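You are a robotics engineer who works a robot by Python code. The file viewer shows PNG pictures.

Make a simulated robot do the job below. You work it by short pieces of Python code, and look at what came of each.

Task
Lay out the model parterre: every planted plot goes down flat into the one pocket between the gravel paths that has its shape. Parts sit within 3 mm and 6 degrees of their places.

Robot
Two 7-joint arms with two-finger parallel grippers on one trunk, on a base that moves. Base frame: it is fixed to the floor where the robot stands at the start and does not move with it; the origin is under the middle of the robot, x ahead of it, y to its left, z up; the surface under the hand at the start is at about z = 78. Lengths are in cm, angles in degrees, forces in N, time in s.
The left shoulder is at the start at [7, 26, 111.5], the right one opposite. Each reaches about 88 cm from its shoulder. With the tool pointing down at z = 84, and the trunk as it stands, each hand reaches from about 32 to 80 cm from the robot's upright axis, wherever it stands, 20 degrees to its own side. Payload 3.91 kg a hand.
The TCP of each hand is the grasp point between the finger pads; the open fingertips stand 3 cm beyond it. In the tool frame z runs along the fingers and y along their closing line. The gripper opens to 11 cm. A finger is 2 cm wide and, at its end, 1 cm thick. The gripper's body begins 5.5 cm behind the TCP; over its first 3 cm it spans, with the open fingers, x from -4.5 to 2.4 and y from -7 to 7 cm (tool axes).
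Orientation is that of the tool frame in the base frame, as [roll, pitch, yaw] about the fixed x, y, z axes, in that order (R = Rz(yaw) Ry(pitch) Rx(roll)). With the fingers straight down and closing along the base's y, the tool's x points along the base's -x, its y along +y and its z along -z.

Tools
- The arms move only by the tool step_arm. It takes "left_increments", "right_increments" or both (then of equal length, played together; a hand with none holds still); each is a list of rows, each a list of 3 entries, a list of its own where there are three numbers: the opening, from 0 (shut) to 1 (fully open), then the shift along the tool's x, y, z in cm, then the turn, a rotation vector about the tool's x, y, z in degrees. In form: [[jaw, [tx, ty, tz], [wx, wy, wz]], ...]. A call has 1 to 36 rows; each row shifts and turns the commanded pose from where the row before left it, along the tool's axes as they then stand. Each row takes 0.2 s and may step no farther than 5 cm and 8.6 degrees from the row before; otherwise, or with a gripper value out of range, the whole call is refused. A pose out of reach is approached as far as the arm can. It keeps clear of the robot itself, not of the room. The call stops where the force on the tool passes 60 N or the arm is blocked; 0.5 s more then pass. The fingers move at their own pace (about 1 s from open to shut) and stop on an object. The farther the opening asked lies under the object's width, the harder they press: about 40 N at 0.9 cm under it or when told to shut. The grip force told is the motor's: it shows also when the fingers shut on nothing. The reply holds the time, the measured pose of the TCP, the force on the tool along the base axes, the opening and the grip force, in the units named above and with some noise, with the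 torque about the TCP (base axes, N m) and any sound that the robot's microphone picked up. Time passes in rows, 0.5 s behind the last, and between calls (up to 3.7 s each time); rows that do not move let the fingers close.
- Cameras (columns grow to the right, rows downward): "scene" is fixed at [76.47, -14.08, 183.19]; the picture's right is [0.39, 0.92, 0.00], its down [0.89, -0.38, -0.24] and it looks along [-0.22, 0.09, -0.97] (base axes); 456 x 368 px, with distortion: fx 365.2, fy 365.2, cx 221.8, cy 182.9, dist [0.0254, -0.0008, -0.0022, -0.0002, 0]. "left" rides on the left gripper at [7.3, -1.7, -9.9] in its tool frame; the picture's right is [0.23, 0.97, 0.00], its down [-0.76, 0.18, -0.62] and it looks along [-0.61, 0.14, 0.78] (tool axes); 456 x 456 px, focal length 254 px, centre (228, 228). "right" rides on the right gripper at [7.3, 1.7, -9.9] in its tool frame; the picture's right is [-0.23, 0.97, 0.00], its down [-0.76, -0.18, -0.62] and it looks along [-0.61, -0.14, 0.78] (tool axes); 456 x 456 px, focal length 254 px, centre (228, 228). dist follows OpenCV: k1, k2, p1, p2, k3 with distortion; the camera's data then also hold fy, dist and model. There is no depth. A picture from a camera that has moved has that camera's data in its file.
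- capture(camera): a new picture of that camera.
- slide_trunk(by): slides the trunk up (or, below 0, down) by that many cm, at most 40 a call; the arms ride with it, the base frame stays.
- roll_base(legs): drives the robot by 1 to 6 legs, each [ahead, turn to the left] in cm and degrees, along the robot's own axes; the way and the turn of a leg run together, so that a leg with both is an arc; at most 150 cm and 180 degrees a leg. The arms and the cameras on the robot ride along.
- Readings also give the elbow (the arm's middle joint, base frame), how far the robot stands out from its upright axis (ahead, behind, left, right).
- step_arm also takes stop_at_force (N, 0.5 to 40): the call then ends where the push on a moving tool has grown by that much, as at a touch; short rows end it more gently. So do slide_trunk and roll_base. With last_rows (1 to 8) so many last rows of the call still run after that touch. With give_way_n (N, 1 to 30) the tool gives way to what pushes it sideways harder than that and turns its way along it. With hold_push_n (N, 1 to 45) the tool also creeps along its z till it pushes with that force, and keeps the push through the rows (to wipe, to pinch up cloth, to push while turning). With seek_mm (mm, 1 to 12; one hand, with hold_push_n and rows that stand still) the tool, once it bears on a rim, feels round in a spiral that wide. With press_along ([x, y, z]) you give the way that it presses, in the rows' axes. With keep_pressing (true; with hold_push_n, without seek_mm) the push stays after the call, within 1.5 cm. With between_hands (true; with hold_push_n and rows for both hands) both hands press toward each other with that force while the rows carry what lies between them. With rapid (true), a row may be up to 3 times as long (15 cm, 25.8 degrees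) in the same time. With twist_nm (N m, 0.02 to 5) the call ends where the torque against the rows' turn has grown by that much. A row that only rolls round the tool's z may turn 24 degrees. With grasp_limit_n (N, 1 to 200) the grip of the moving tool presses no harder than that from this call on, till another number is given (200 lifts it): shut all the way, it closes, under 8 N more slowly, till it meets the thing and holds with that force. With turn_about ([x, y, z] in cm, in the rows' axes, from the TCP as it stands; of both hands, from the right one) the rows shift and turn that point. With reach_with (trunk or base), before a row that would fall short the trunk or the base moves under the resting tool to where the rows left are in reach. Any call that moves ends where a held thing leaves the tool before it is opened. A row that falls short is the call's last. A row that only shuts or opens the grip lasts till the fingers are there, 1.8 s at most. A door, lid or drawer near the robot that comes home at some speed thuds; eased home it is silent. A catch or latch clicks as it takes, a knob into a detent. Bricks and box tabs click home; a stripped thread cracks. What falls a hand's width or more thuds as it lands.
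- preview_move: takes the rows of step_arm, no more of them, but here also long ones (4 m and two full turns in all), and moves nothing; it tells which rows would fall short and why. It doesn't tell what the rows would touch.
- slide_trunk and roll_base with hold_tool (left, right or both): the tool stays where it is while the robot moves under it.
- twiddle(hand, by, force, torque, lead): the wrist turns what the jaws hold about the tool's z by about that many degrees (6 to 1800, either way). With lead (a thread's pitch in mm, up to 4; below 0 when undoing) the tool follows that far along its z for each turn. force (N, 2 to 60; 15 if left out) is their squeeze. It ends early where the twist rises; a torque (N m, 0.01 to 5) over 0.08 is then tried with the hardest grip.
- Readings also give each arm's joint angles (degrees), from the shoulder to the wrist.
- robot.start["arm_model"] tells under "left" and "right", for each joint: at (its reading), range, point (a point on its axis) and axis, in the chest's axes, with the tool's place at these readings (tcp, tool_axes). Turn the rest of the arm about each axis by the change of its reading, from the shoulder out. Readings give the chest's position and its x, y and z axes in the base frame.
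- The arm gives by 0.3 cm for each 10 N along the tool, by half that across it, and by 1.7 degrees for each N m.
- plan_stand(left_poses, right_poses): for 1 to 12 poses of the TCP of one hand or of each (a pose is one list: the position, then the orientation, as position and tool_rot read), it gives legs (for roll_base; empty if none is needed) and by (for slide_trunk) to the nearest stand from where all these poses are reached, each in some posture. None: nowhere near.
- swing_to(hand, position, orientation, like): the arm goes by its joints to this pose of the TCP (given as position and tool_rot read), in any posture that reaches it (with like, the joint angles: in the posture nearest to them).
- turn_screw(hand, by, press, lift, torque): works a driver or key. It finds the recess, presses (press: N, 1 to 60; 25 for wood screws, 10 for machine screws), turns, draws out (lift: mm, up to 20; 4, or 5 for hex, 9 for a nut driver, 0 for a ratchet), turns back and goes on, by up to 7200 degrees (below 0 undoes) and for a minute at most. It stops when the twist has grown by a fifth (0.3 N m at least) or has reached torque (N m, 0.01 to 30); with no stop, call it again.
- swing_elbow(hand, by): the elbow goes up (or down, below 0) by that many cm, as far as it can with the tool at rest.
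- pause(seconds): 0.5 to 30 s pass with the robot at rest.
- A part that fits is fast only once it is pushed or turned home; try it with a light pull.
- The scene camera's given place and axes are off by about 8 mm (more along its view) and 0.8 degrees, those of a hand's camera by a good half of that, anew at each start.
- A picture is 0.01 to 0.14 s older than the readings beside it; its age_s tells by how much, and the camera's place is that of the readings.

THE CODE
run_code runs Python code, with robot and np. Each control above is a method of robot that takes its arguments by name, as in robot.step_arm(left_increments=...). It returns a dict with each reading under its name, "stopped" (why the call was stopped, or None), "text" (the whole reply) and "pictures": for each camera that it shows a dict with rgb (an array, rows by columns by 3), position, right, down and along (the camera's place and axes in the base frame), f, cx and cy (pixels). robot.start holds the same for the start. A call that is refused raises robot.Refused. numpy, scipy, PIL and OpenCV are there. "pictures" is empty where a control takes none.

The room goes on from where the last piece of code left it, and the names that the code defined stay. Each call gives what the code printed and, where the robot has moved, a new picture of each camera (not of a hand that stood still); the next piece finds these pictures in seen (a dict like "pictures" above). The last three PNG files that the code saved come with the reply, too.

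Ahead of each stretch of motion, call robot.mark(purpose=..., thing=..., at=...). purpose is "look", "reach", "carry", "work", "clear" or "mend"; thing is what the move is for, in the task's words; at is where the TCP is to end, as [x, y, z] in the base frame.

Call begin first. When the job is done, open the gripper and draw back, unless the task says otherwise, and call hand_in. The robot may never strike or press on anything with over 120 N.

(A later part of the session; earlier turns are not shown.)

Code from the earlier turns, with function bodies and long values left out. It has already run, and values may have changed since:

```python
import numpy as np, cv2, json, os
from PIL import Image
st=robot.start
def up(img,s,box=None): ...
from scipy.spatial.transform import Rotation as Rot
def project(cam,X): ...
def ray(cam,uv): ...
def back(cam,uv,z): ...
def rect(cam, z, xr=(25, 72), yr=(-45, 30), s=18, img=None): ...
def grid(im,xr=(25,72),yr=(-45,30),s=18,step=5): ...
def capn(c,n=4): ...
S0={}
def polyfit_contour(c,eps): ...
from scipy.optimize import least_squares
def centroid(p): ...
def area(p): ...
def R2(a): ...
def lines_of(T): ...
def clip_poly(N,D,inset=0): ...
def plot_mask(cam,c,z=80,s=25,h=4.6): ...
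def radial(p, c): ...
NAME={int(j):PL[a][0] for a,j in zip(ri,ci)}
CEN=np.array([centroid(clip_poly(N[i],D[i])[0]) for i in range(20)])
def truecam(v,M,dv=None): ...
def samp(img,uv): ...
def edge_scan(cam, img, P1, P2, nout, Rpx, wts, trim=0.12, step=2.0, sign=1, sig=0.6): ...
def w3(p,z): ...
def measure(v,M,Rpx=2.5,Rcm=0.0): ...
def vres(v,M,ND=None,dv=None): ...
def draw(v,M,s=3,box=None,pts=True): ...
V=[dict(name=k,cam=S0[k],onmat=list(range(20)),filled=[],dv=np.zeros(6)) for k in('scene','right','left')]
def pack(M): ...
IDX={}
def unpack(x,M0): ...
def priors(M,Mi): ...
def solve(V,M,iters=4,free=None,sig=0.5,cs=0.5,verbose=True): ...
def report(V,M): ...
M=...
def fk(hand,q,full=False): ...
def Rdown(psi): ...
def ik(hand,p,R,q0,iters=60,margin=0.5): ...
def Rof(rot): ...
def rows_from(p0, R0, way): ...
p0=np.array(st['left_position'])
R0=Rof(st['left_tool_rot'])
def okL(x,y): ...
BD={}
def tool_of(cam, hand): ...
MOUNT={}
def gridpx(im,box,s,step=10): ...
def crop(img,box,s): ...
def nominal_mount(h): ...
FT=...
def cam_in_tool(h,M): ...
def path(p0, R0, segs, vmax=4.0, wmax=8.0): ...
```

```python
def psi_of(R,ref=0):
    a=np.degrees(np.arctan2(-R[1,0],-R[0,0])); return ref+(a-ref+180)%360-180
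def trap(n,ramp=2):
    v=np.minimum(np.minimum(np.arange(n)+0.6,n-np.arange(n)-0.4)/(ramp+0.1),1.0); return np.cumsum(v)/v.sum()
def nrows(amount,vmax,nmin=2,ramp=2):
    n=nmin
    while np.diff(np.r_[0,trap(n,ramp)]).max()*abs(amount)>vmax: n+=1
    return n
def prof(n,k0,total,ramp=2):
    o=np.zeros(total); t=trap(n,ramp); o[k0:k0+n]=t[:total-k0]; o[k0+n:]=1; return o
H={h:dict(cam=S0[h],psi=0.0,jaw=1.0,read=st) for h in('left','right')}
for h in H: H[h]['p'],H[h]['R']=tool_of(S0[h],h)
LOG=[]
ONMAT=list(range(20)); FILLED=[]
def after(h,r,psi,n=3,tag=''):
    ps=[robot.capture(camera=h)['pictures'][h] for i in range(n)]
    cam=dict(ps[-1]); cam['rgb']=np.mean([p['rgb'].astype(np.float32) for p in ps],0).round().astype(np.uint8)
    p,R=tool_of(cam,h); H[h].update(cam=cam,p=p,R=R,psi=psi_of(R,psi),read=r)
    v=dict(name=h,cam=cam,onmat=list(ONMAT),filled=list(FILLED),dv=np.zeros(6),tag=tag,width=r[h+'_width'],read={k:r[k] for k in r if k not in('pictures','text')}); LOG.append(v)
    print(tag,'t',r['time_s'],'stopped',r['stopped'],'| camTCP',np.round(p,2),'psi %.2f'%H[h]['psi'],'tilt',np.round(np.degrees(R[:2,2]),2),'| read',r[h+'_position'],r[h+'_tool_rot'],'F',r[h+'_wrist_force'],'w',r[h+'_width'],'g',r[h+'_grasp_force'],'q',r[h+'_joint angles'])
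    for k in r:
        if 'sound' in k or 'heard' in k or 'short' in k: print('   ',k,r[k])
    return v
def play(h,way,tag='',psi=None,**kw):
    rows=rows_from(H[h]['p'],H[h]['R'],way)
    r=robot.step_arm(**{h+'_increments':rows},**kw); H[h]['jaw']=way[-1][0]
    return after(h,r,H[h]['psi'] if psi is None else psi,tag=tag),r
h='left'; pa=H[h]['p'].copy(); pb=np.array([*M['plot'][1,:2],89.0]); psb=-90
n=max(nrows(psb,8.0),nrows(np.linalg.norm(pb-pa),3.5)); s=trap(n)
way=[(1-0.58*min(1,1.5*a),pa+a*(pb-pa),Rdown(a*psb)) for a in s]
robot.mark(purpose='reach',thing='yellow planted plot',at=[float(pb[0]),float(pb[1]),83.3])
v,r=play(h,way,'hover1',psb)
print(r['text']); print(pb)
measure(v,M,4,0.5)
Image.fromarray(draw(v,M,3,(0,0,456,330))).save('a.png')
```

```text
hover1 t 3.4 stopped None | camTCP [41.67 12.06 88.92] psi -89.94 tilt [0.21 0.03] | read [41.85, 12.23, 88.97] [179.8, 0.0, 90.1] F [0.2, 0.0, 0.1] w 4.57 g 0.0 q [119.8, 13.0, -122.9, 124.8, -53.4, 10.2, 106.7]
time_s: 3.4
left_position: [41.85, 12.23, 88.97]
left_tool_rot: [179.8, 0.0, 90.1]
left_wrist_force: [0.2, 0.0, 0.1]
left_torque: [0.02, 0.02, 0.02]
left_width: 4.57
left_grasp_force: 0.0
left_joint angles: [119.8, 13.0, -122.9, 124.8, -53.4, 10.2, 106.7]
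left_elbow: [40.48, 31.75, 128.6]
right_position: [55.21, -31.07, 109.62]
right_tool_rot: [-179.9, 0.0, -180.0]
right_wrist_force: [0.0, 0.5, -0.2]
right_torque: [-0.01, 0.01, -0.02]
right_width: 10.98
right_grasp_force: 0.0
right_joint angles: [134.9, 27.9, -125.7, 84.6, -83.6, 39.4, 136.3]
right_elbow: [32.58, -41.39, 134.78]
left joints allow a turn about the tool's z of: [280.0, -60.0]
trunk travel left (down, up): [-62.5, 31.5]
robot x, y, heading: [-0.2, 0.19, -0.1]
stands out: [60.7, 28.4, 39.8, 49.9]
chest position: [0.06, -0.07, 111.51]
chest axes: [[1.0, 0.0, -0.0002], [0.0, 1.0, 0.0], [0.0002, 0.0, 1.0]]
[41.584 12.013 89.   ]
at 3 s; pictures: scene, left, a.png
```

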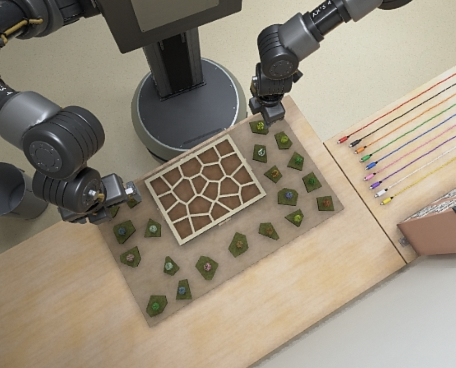

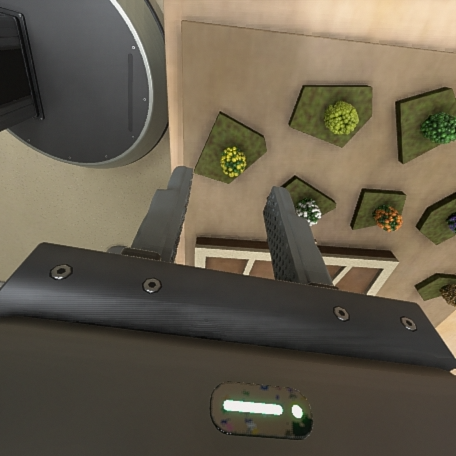

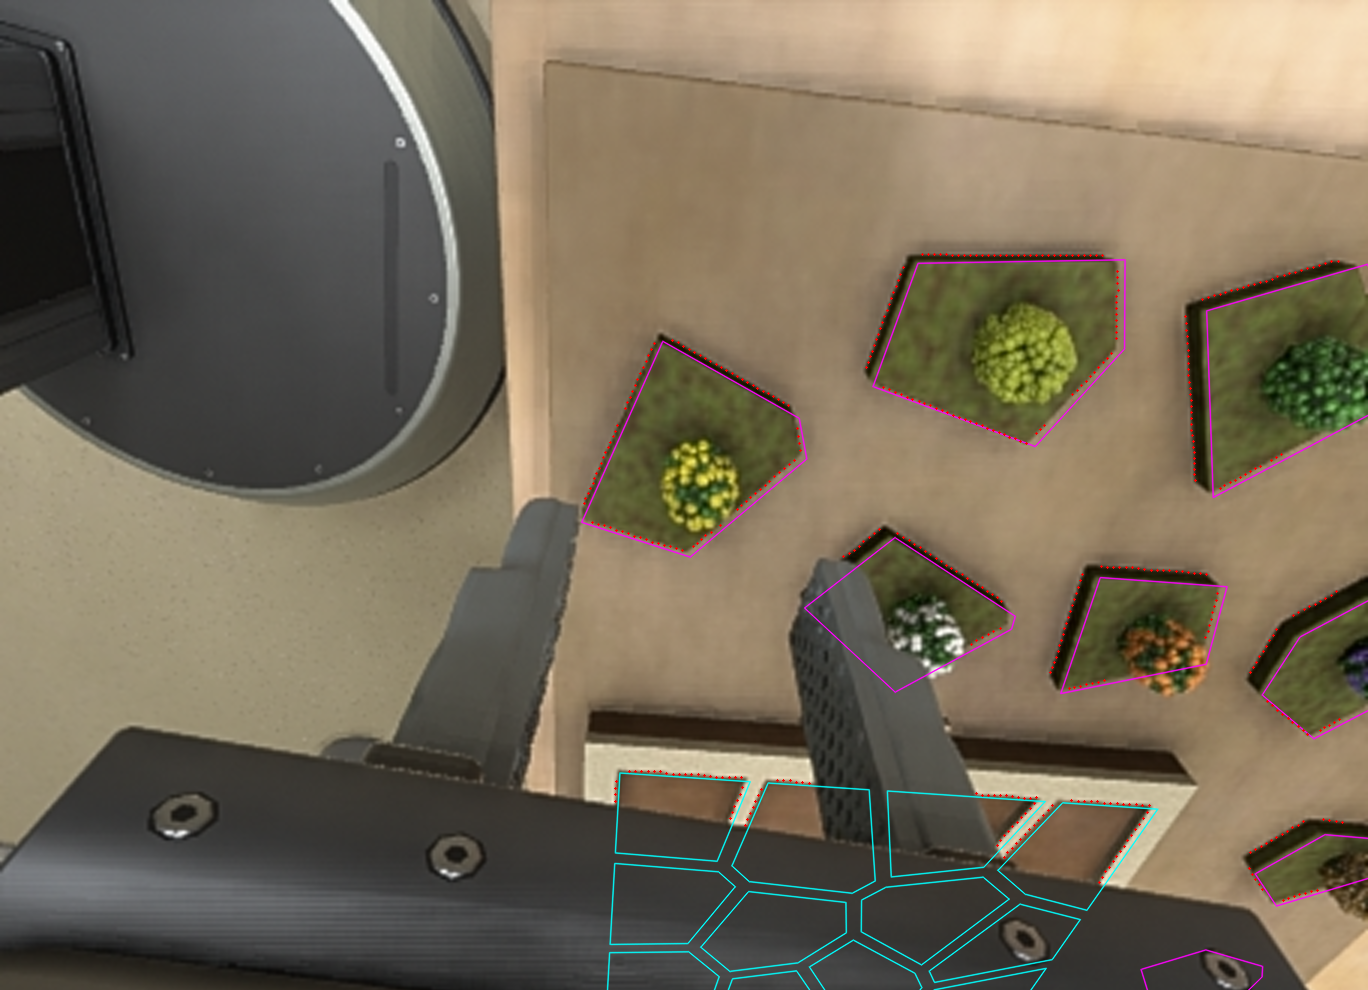

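```python
SIGDV=np.array([0.05,0.05,0.05,0.08,0.08,0.08])
def scene_view(n=3,tag='scene'):
    ps=[robot.capture(camera='scene')['pictures']['scene'] for i in range(n)]
    cam=dict(ps[-1]); cam['rgb']=np.mean([p['rgb'].astype(np.float32) for p in ps],0).round().astype(np.uint8)
    return dict(name='scene',cam=cam,onmat=list(ONMAT),filled=list(FILLED),dv=np.zeros(6),tag=tag,sigdv=np.full(6,1e-3))
V[0]['sigdv']=np.full(6,1e-3)
V.append(v); vs=scene_view(); vs['wt']=0.5; V[0]['wt']=0.5; V.append(vs)
for R_,cs in[(3,1),(2,0.5)]:
    for u in V: measure(u,M,R_)
    M=solve(V,M,3,cs=cs,verbose=R_==2)
print([np.round(robot.capture(camera='left')['pictures']['left']['position'],3) for i in range(3)])
Image.fromarray(draw(v,M,5,(170,70,456,290),False)).save('a.png')
Image.fromarray(crop(v['cam']['rgb'],(160,100,300,230),9)).save('b.png')
```

```text
a 9.509±[0.035] b 12.901±[0.045] w 0.307±[0.011] c [ 52.996 -10.314]±[0.138 0.126] zT 80.915±[0.306] zP 79.755±[0.308] zM 79.116±[0.309] cl 0.043±[0.014] th 7.977194517484589
scene [-0.748 -0.209  0.839 -0.748 -0.026 -0.305] ± [0.328 0.351 0.367 0.182 0.164 0.224] bias [-0.055  0.105]
left [-0.069  0.224 -0.682  0.159 -0.058 -0.299] ± [0.07  0.183 0.231 0.094 0.159 0.184] bias [-0.161  0.071]
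right [-0.141 -0.158  0.735  0.063 -0.237  0.148] ± [0.192 0.232 0.268 0.135 0.176 0.193] bias [-0.194  0.091]
scene  767 mad 0.091 dv [-0. -0.  0. -0.  0.  0.]
right  1067 mad 0.092 dv [ 0.002 -0.004 -0.009 -0.002  0.003 -0.008]
left  728 mad 0.101 dv [ 0.003  0.002 -0.016  0.004 -0.003 -0.004]
left hover1 507 mad 0.103 dv [-0.003  0.004  0.026  0.006  0.012  0.011]
scene scene 781 mad 0.091 dv [ 0.  0. -0.  0. -0. -0.]
[array([39.93, 19.35, 98.82]), array([39.93, 19.35, 98.82]), array([39.93, 19.35, 98.82])]
at 3 s; pictures: a.png, b.png
```

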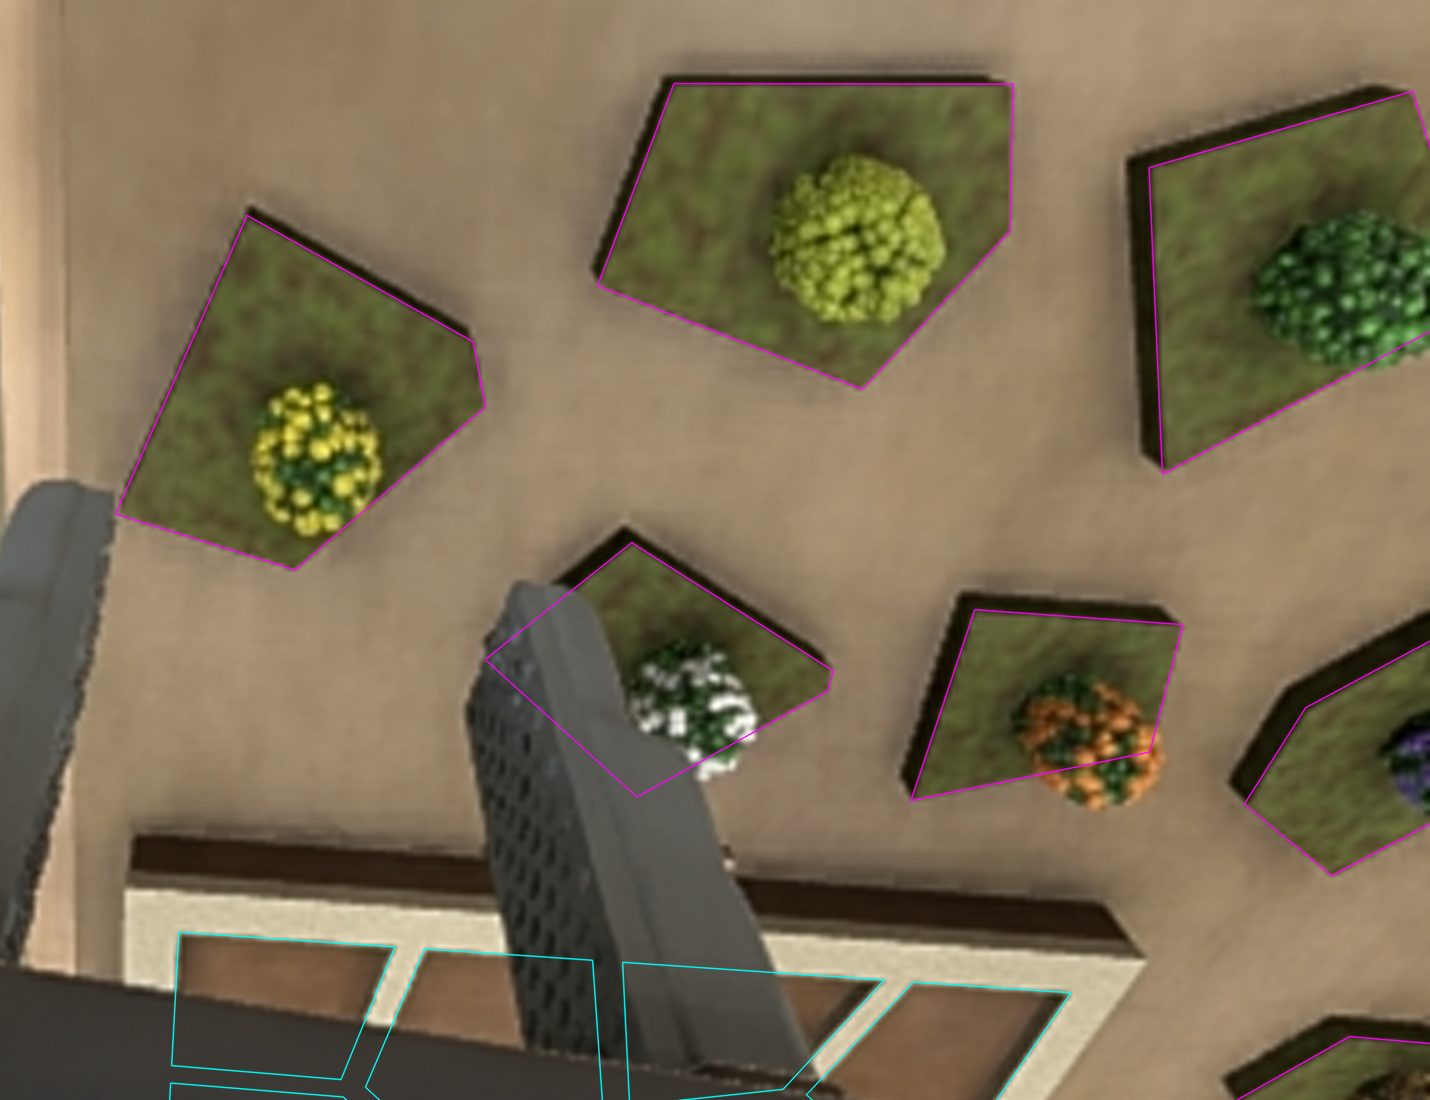

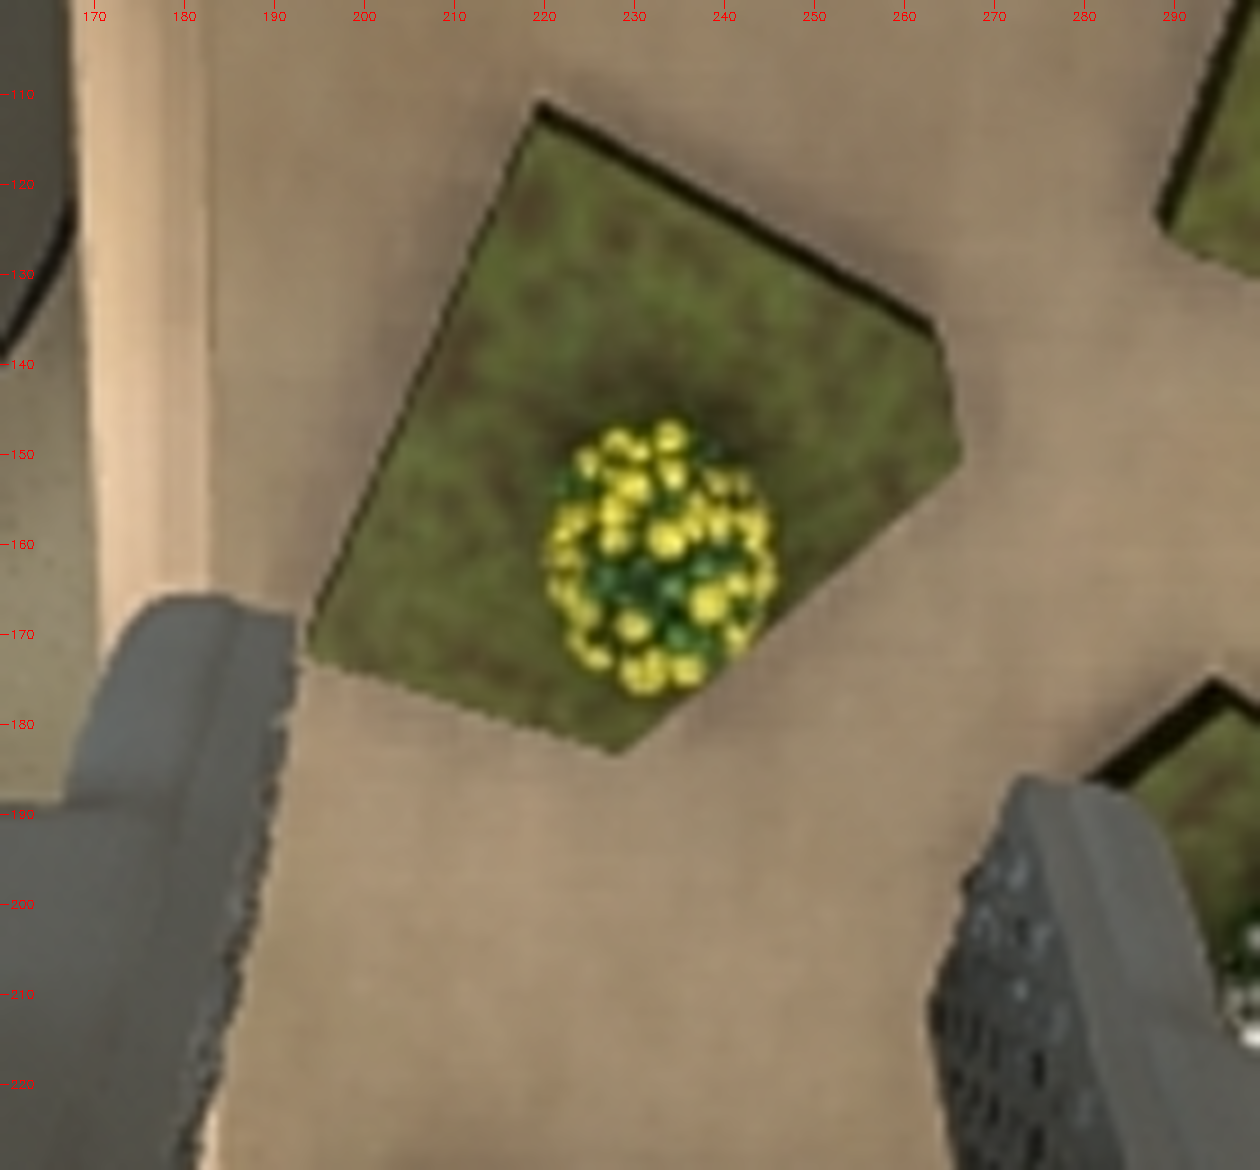

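```python
from scipy.optimize import linprog
def tri(obs):
    A=np.zeros((3,3));b=np.zeros(3)
    for u,px in obs:
        c=truecam(u,M); d=ray(c,np.array(px,float)); d/=np.linalg.norm(d); Pm=np.eye(3)-np.outer(d,d); A+=Pm; b+=Pm@c['position']
    X=np.linalg.solve(A,b); return X,[np.round(project(truecam(u,M),X)-px,1) for u,px in obs]
N,D=lines_of(M)
def cheb(i):
    k=D[i]<500; r=linprog([0,0,-1],A_ub=np.c_[N[i][k],np.ones(k.sum())],b_ub=D[i][k],bounds=[(None,None)]*3); return r.x
obs={1:[(V[3],(232.8,161.5)),(V[0],(260,125.3))],8:[(V[3],(341.1,117.5)),(V[0],(283.5,138.8))],17:[(V[3],(387.3,217.7)),(V[2],(203.8,47.3)),(V[0],(274.5,172.8))],
15:[(V[3],(308.1,211.1)),(V[0],(261,152))],16:[(V[3],(440.5,127.1)),(V[2],(268.3,55))],
3:[(V[1],(100+379/4-.5,428/4-.5)),(V[0],(85+147/4-.5,85+585/4-.5))],5:[(V[1],(100+626/4-.5,450/4-.5)),(V[0],(85+273/4-.5,85+576/4-.5))],
9:[(V[1],(100+1183/4-.5,662/4-.5)),(V[2],(280/4-.5,532/4-.5))],12:[(V[2],(190.3,157.5)),(V[0],(85+850/4-.5,85+533/4-.5))],
19:[(V[1],(269.8,180.5)),(V[0],(85+336/4-.5,85+724/4-.5))],14:[(V[1],(280.3,214.3)),(V[0],(85+388/4-.5,85+821/4-.5))],4:[(V[1],(239.7,226.3)),(V[0],(85+282/4-.5,85+885/4-.5))]}
for i,o in obs.items():
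    X,e=tri(o); q=M['plot'][i]; loc=R2(q[2]).T@(X[:2]-q[:2]); p,_=clip_poly(N[i],D[i])
    print(i,NAME[i],np.round(X,2),'h',round(X[2]-M['zP'],2),'local',np.round(loc,2),'centroid',np.round(centroid(p)-CEN[i],2),'cheb',np.round(cheb(i)[:2]-CEN[i],2),'seed',np.round(M['S'][i]-CEN[i],2),'vmean',np.round(p.mean(0)-CEN[i],2),e)
h='left';c=cam_in_tool(h,M)
def f(x): return np.concatenate([project(c,np.array([x[0]+s[0]*x[3],x[1]+s[1]*w/2,x[2]]))-np.array(u) for u,s,w in [(a,b,11.0) for a,b in FT[h]]+[((192.7,168),(1,-1),4.57),((273,185.8),(1,1),4.57),((262.7,211.5),(-1,1),4.57)]])
r=least_squares(f,[0,0,3,1]); print(h,r.x,r.fun)
```

```text
1 yellow [41.98 11.8  81.2 ] h 1.44 local [ 0.51 -0.06] centroid [ 0.2 -0.1] cheb [0.27 0.23] seed [-0.25 -0.27] vmean [0.59 0.09] [array([-0.5,  0.2]), array([0.1, 0.1])]
8 limeB [48.45 16.53 81.08] h 1.32 local [-0.21  0.26] centroid [-0.13  0.21] cheb [-0.15  0.8 ] seed [-0.84 -0.6 ] vmean [-0.22  0.41] [array([-1.2,  0.9]), array([0.3, 0. ])]
17 orange [56.81  9.77 81.06] h 1.31 local [-0.05  0.37] centroid [-0.02  0.21] cheb [-0.06  0.14] seed [ 0.96 -0.32] vmean [-0.08  0.35] [array([-0.3,  0.4]), array([ 0.3, -0.2]), array([0.1, 0.1])]
15 white [49.59  8.77 81.02] h 1.26 local [0.2 0.6] centroid [0.09 0.28] cheb [0.45 0.26] seed [-0.49  0.47] vmean [0.44 0.65] [array([-0.5,  0.2]), array([0.1, 0.1])]
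16 dkgreenB [55.78 17.61 80.88] h 1.13 local [0.24 0.37] centroid [0.05 0.21] cheb [0.15 0.08] seed [-0.61 -0.52] vmean [0.14 0.34] [array([-0.2,  0.2]), array([0.1, 0.1])]
3 blueA [ 55.62 -36.15  81.05] h 1.29 local [ 0.18 -0.39] centroid [ 0.14 -0.19] cheb [ 0.07 -0.39] seed [0.24 0.35] vmean [ 0.15 -0.66] [array([-0.3,  0.1]), array([ 0.2, -0.1])]
5 mintA [ 58.34 -27.95  80.95] h 1.19 local [ 0.11 -0.56] centroid [ 0.05 -0.25] cheb [ 0.02 -0.41] seed [-0.33  0.56] vmean [ 0.16 -0.41] [array([-0.2,  0.2]), array([ 0.1, -0.1])]
9 brownA [71.38 -7.63 80.96] h 1.2 local [-0.24 -0.02] centroid [-0.09  0.04] cheb [-0.27  0.12] seed [0.1  0.36] vmean [-0.49  0.17] [array([-0. ,  0.3]), array([ 0.1, -0.3])]
12 limeA [70.99 10.12 81.27] h 1.52 local [-0.53 -0.02] centroid [-0.13 -0.08] cheb [-0.25 -0.11] seed [0.63 0.19] vmean [-0.66 -0.22] [array([0., 0.]), array([-0., -0.])]
19 mintB [ 69.4  -27.47  81.  ] h 1.25 local [ 0.33 -0.02] centroid [ 0.06 -0.  ] cheb [-0.16  0.22] seed [0.47 0.33] vmean [ 0.3  -0.13] [array([-0.,  0.]), array([ 0., -0.])]
14 blueB [ 76.63 -26.5   81.08] h 1.33 local [-0.44  0.29] centroid [-0.2   0.01] cheb [-0.32 -0.46] seed [0.39 0.25] vmean [-0.17  0.3 ] [array([ 0.1, -0. ]), array([-0.1,  0. ])]
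4 green [ 77.72 -34.35  81.  ] h 1.25 local [ 0.2  -0.18] centroid [ 0.15 -0.08] cheb [0.26 0.1 ] seed [ 0.04 -0.69] vmean [ 0.33 -0.28] [array([-0.2,  0.1]), array([ 0.1, -0.1])]
left [ 0.124 -0.018  2.522  0.935] [ 0.071  0.111 -0.371 -0.164  1.164 -0.508  0.081 -0.155  1.018  0.714 -1.156 -0.1   -0.88   0.033]
at 3 s; pictures: none, as the robot has not moved
```

```python
PLANT={}   # local xy (plot frame, relative to CEN), radius
for i,o in obs.items():
    X,e=tri(o); q=M['plot'][i]; PLANT[i]=np.r_[R2(q[2]).T@(X[:2]-q[:2]),1.05]
for i in range(20):
    if i not in PLANT:
        p,_=clip_poly(N[i],D[i]); c_=centroid(p); PLANT[i]=np.r_[c_-CEN[i]-0.022*c_,1.05]
HZ=1.25
def plant_world(i,M):
    q=M['plot'][i]; return np.r_[R2(q[2])@PLANT[i][:2]+q[:2],M['zP']+HZ]
_th=np.linspace(0,2*np.pi,24,endpoint=False); _ph=np.linspace(-1.4,1.4,11)
SPH=np.array([[np.cos(a)*np.cos(b),np.sin(a)*np.cos(b),np.sin(b)] for a in _th for b in _ph])
def plant_hull(cam,X,r,hz=1.3):
    return cv2.convexHull(project(cam,X+SPH*[r,r,hz]).astype(np.float32))[:,0,:]
def plant_fit(v,i,M,show=False):
    cam=truecam(v,M); img=v['cam']['rgb'].astype(np.float32); X0=plant_world(i,M); u0=project(cam,X0)
    sc=cam['f']/((X0-cam['position'])@cam['along']); hw=int(2.6*sc)
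    x0,y0=int(u0[0])-hw,int(u0[1])-hw
    if x0<0 or y0<0 or x0+2*hw>=456 or y0+2*hw>=456: return None
    sub=img[y0:y0+2*hw,x0:x0+2*hw]; lg=np.log(sub+25)
    hp=np.abs(cv2.GaussianBlur(lg,(0,0),0.6)-cv2.GaussianBlur(lg,(0,0),1.3)).sum(-1)
    # plot edges tell nothing
    N,D=lines_of(M); p,_=clip_poly(N[i],D[i],M['cl']); q=M['plot'][i]; pw=(p-CEN[i])@R2(q[2]).T+q[:2]
    em=np.zeros(hp.shape,np.uint8)
    for z in(M['zP'],M['zM']): cv2.polylines(em,[np.round(project(cam,np.c_[pw,np.full(len(p),z)])-[x0,y0]).astype(np.int32)],True,1,4)
    R_,G_,B_=np.moveaxis(cv2.GaussianBlur(sub,(0,0),0.6),-1,0)
    grass=(G_-R_>-10)&(G_-R_<22)&(B_<0.68*G_)&(B_>0.33*G_)&(G_<135); mat=(R_-G_>8)&(R_-G_<38)&(G_-B_>10)&(G_-B_<42)&(B_>70)
    sco=np.clip((cv2.GaussianBlur(hp,(0,0),0.8)-0.075)/0.04,-1,1); sco[em>0]=np.minimum(sco[em>0],0)*0
    sco=np.where(grass|mat,sco,np.where(em>0,0.3,np.maximum(sco,0.6)))
    big=cv2.resize(sco,None,fx=3,fy=3,interpolation=cv2.INTER_LINEAR)
    def score(x):
        m=np.zeros(big.shape,np.uint8); hl=(plant_hull(cam,X0+[x[0],x[1],0],x[2])-[x0,y0]+0.5)*3-0.5
        cv2.fillConvexPoly(m,np.round(hl*8).astype(np.int32),1,8,3); return big[m>0].sum()
    x=np.array([0,0,1.0]); b=score(x)
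    for stp in(0.3,0.15,0.07,0.03):
        imp=True
        while imp:
            imp=False
            for k in range(3):
                for sg in(-1,1):
                    y=x.copy(); y[k]+=sg*stp*(0.5 if k==2 else 1)
                    if not 0.75<y[2]<1.3 or np.abs(y[:2]).max()>0.9: continue
                    s_=score(y)
                    if s_>b: b,x,imp=s_,y,True
    X=X0+[x[0],x[1],0]; loc=np.r_[R2(q[2]).T@(X[:2]-q[:2]),x[2]]
    t=up(sub.astype(np.uint8),260/(2*hw)).copy(); k=260/(2*hw)
    cv2.polylines(t,[np.round(((plant_hull(cam,X,x[2])-[x0,y0]+0.5)*k-0.5)*16).astype(np.int32)],True,(255,0,255),1,cv2.LINE_AA,4)
    return loc,t[:260,:260],cv2.resize(((sco+1)*127).astype(np.uint8),(260,260))
tl=[]
for u,i in[(V[3],1),(V[3],8),(V[3],17),(V[1],3),(V[2],2)]:
    loc,t,s_=plant_fit(u,i,M); print(i,loc,PLANT[i]); tl.append(np.vstack([t,np.dstack([s_]*3)]))
Image.fromarray(np.hstack(tl)).save('a.png')
```

```text
1 [ 0.552 -0.055  1.21 ] [ 0.513 -0.064  1.05 ]
8 [-0.243  0.256  1.19 ] [-0.213  0.256  1.05 ]
17 [-0.103  0.303  1.3  ] [-0.053  0.371  1.05 ]
3 [ 0.308 -0.309  1.3  ] [ 0.185 -0.392  1.05 ]
2 [0.296 0.02  1.3  ] [0.308 0.06  1.05 ]
at 3 s; pictures: a.png
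```

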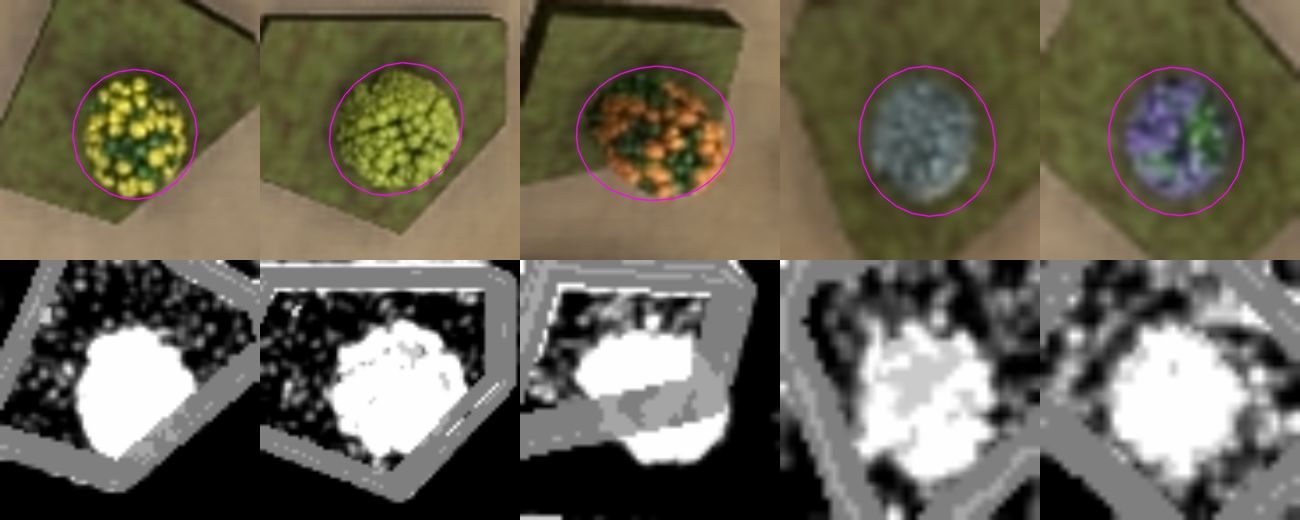

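```python
TIP={'left':np.array([0.1,-0.01,2.55]),'right':np.array([0.1,0.0,2.65])}
PLANT[1]=plant_fit(V[3],1,M)[0]
h='left'; i=1; X=plant_world(i,M); R=Rdown(H[h]['psi'])
tgt=np.r_[X[:2],M['zP']+0.45]-R@TIP[h]-v['dv'][:3]
print(tgt)
pa=H[h]['p'].copy(); s=trap(6)
way=[(0.42-0.08*a,np.r_[pa[:2]+min(1,2*a)*(tgt-pa)[:2],pa[2]+a*(tgt-pa)[2]],R) for a in s]
robot.mark(purpose='reach',thing='yellow planted plot',at=[float(a) for a in tgt])
v1,r=play(h,way,'down1',stop_at_force=6)
if r['stopped'] is None:
    r=robot.step_arm(left_increments=[[0,[0,0,0],[0,0,0]]],grasp_limit_n=20); H[h]['jaw']=0
    v2=after(h,r,H[h]['psi'],tag='grip1'); print(r['text'][:400])
    for u,n in((v1,'a'),(v2,'b')):
        measure(u,M,3); Image.fromarray(draw(u,M,5,(120,90,360,290))).save(n+'.png')
```

```text
[42.029 11.691 82.73 ]
down1 t 6.6 stopped None | camTCP [41.99 11.61 82.81] psi -89.93 tilt [-0.29  0.08] | read [42.24, 11.69, 82.68] [-179.7, 0.0, 90.0] F [-0.3, 0.0, 0.5] w 3.71 g 0.1 q [111.8, 10.5, -126.6, 121.1, -51.9, 3.4, 104.6]
grip1 t 8.5 stopped None | camTCP [42.01 11.56 82.91] psi -90.02 tilt [-0.37  0.15] | read [42.08, 11.84, 82.78] [-179.7, 0.0, 90.0] F [0.4, 0.5, -0.4] w 0.04 g 0.1 q [111.8, 10.6, -126.5, 121.2, -52.0, 3.4, 104.7]
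time_s: 8.5
left_position: [42.08, 11.84, 82.78]
left_tool_rot: [-179.7, 0.0, 90.0]
left_wrist_force: [0.4, 0.5, -0.4]
left_mean force: [-0.03, 0.06, -0.05]
left_torque: [0.0, -0.03, 0.02]
left_width: 0.04
left_grasp_force: 0.1
left_joint angles: [111.8, 10.6, -126.5, 121.2, -52.0, 3.4, 104.7]
left_elbow: [42.51, 30.57, 123.36]
right_position: [55.2, -31.08, 109.63]
right_tool_rot: [-179.9, 0.0, -
at 9 s; pictures: scene, left, a.png, b.png
```

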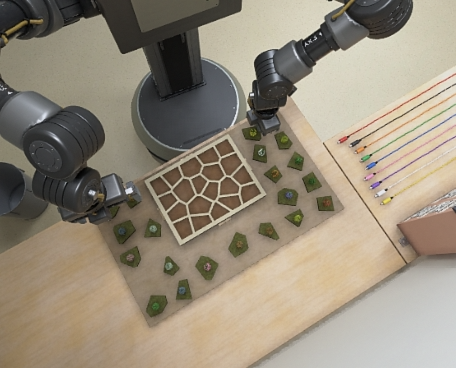

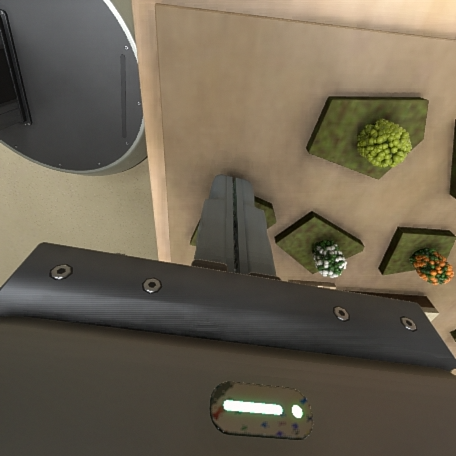

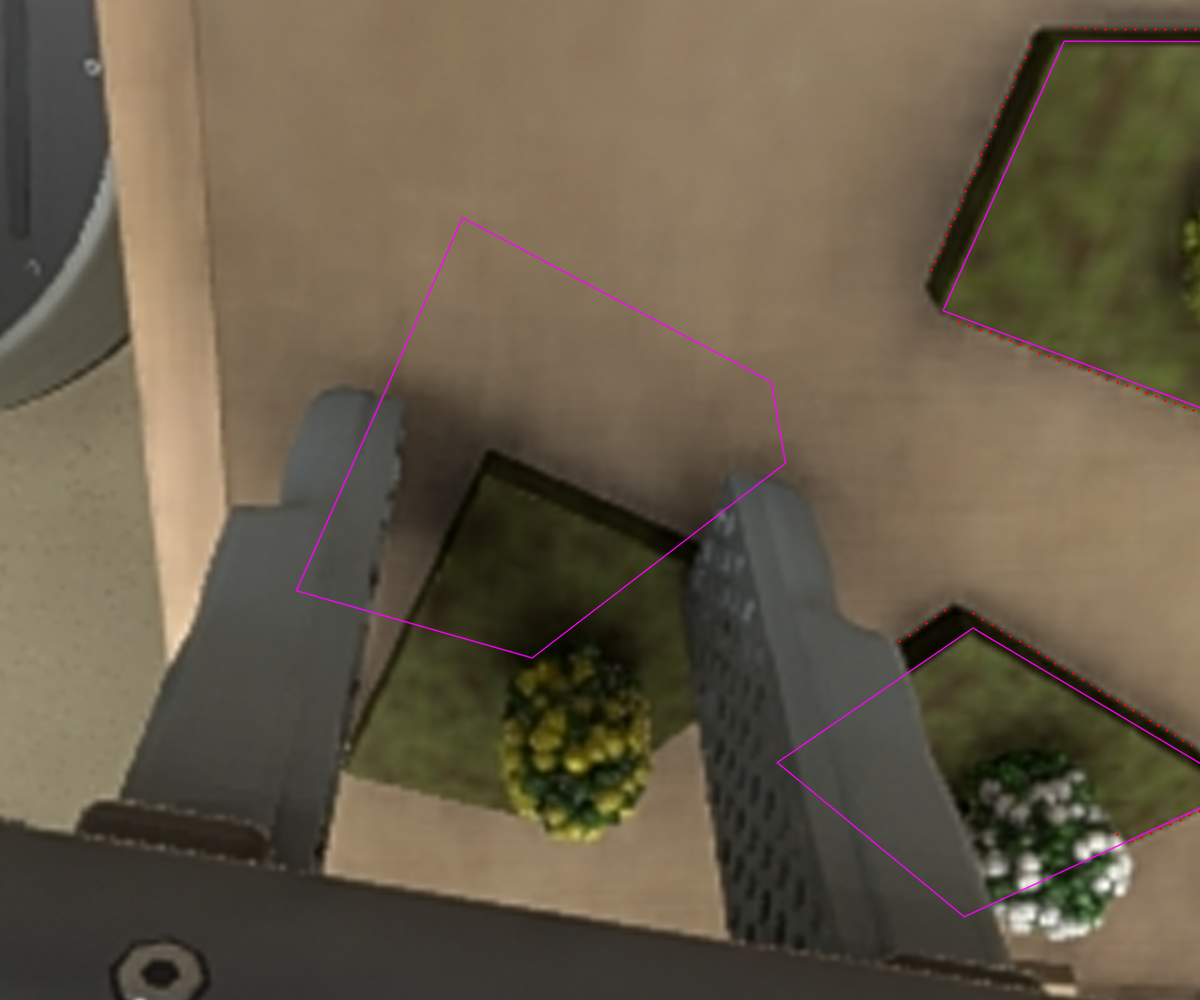

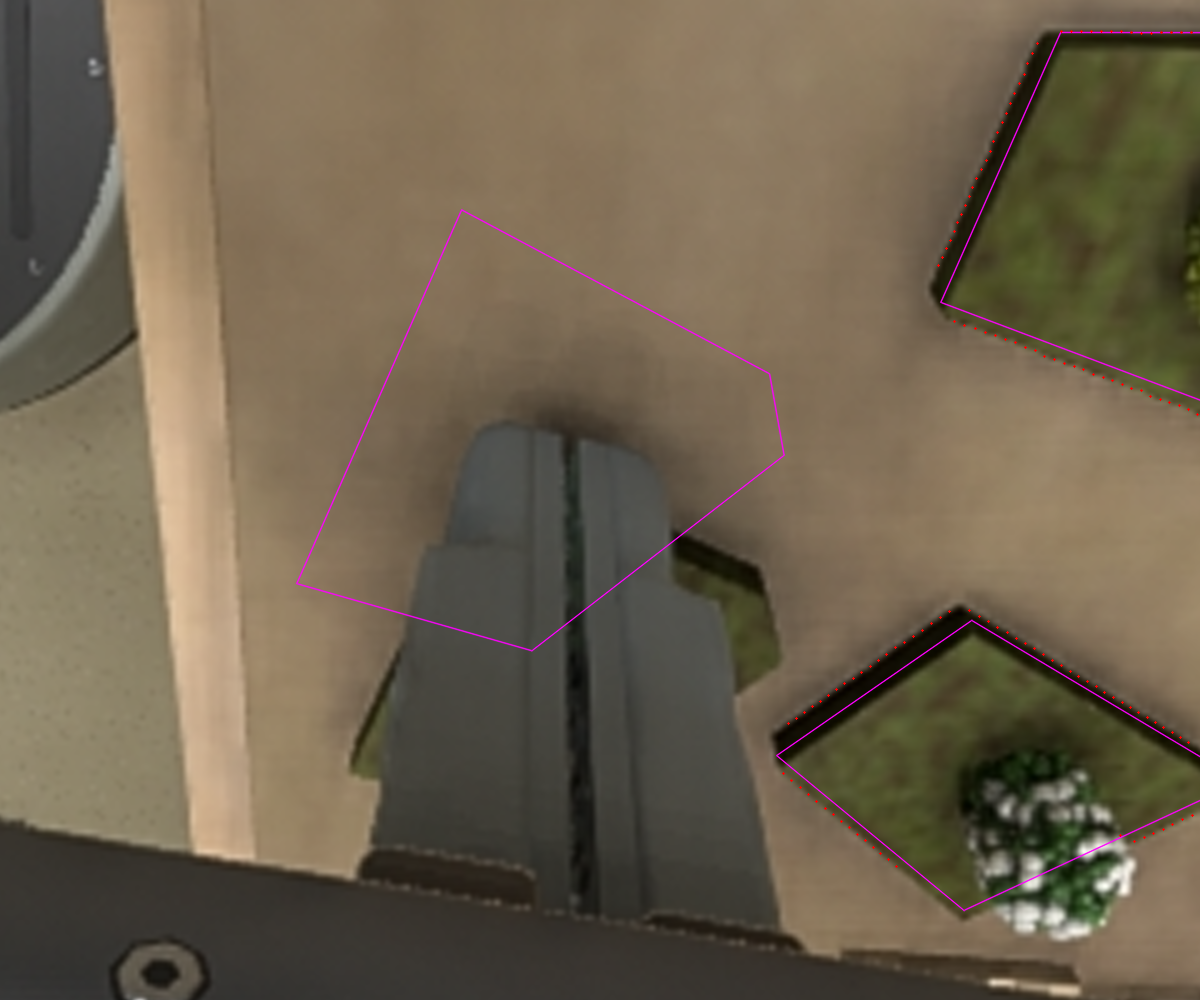

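```python
SIGDV=np.array([0.08,0.08,0.08,0.1,0.1,0.1])
def retire(i,upto=None):
    # older pictures no longer tell where plot i lies
    for u in V:
        if i in u['onmat']:
            u['onmat']=[k for k in u['onmat'] if k!=i]
            if 'm' in u and len(u['m']):
                k=~((u['m'][:,0]>0)&(u['m'][:,1]==i)); u['m']=u['m'][k]; u['rays']=u['rays'][k]
def pidx(i): return list(IDX['plot'][3*i:3*i+3])
old=M['plot'][1].copy(); retire(1)
c=truecam(v1,M); Xc=back(c,np.array([120+488/5-.5,90+470/5-.5]),M['zP']); Xo=back(c,np.array([120+462/5-.5,90+218/5-.5]),M['zP'])
M['plot'][1,:2]+=(Xc-Xo)[:2]
vs=scene_view(); vs['wt']=0.5
for R_,cs in[(6,2),(3,1),(2,0.5)]:
    for u in(v1,v2,vs): measure(u,M,R_ if u is not vs else 2)
    M=solve([v1,v2,vs],M,3,free=[pidx(1)],cs=cs,verbose=False)
print(old,M['plot'][1],np.degrees(M['plot'][1,2]-old[2]))
V+=[v1,v2,vs]
for u in V: measure(u,M,2)
M=solve(V,M,3)
Image.fromarray(draw(v1,M,5,(120,90,360,290))).save('a.png')
Image.fromarray(draw(vs,M,4,(85,85,355,335),False)).save('b.png')
print(plant_world(1,M))
```

```text
[41.489 11.971  6.06 ] [42.499  9.138  6.096] 2.03573496819306
a 9.48±[0.035] b 12.865±[0.045] w 0.305±[0.011] c [ 52.968 -10.231]±[0.14  0.127] zT 81.034±[0.302] zP 79.889±[0.304] zM 79.225±[0.305] cl 0.039±[0.013] th 7.992398101365942
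scene [-0.744 -0.38   1.063 -0.8   -0.001 -0.32 ] ± [0.303 0.33  0.373 0.169 0.148 0.225] bias [-0.06   0.081]
left [-0.021  0.201 -0.706  0.139 -0.08  -0.34 ] ± [0.08  0.186 0.234 0.085 0.159 0.186] bias [-0.169  0.007]
right [-0.012 -0.181  0.698  0.065 -0.219  0.133] ± [0.194 0.235 0.27  0.141 0.182 0.2  ] bias [-0.201  0.039]
scene  748 mad 0.088 dv [-0. -0. -0. -0.  0.  0.]
right  1066 mad 0.099 dv [ 0.006 -0.002 -0.023 -0.004  0.004 -0.012]
left  729 mad 0.099 dv [ 0.003 -0.003 -0.027  0.014  0.014 -0.021]
left hover1 421 mad 0.100 dv [-0.02  -0.034  0.081  0.01   0.002 -0.019]
scene scene 769 mad 0.088 dv [ 0.  0. -0.  0. -0. -0.]
left down1 248 mad 0.113 dv [ 0.068 -0.017  0.01  -0.002  0.03  -0.022]
left grip1 276 mad 0.097 dv [-0.047  0.059 -0.04  -0.017 -0.002  0.073]
scene scene 784 mad 0.087 dv [ 0.  0.  0.  0. -0. -0.]
[43.003  9.026 81.139]
at 9 s; pictures: a.png, b.png
```

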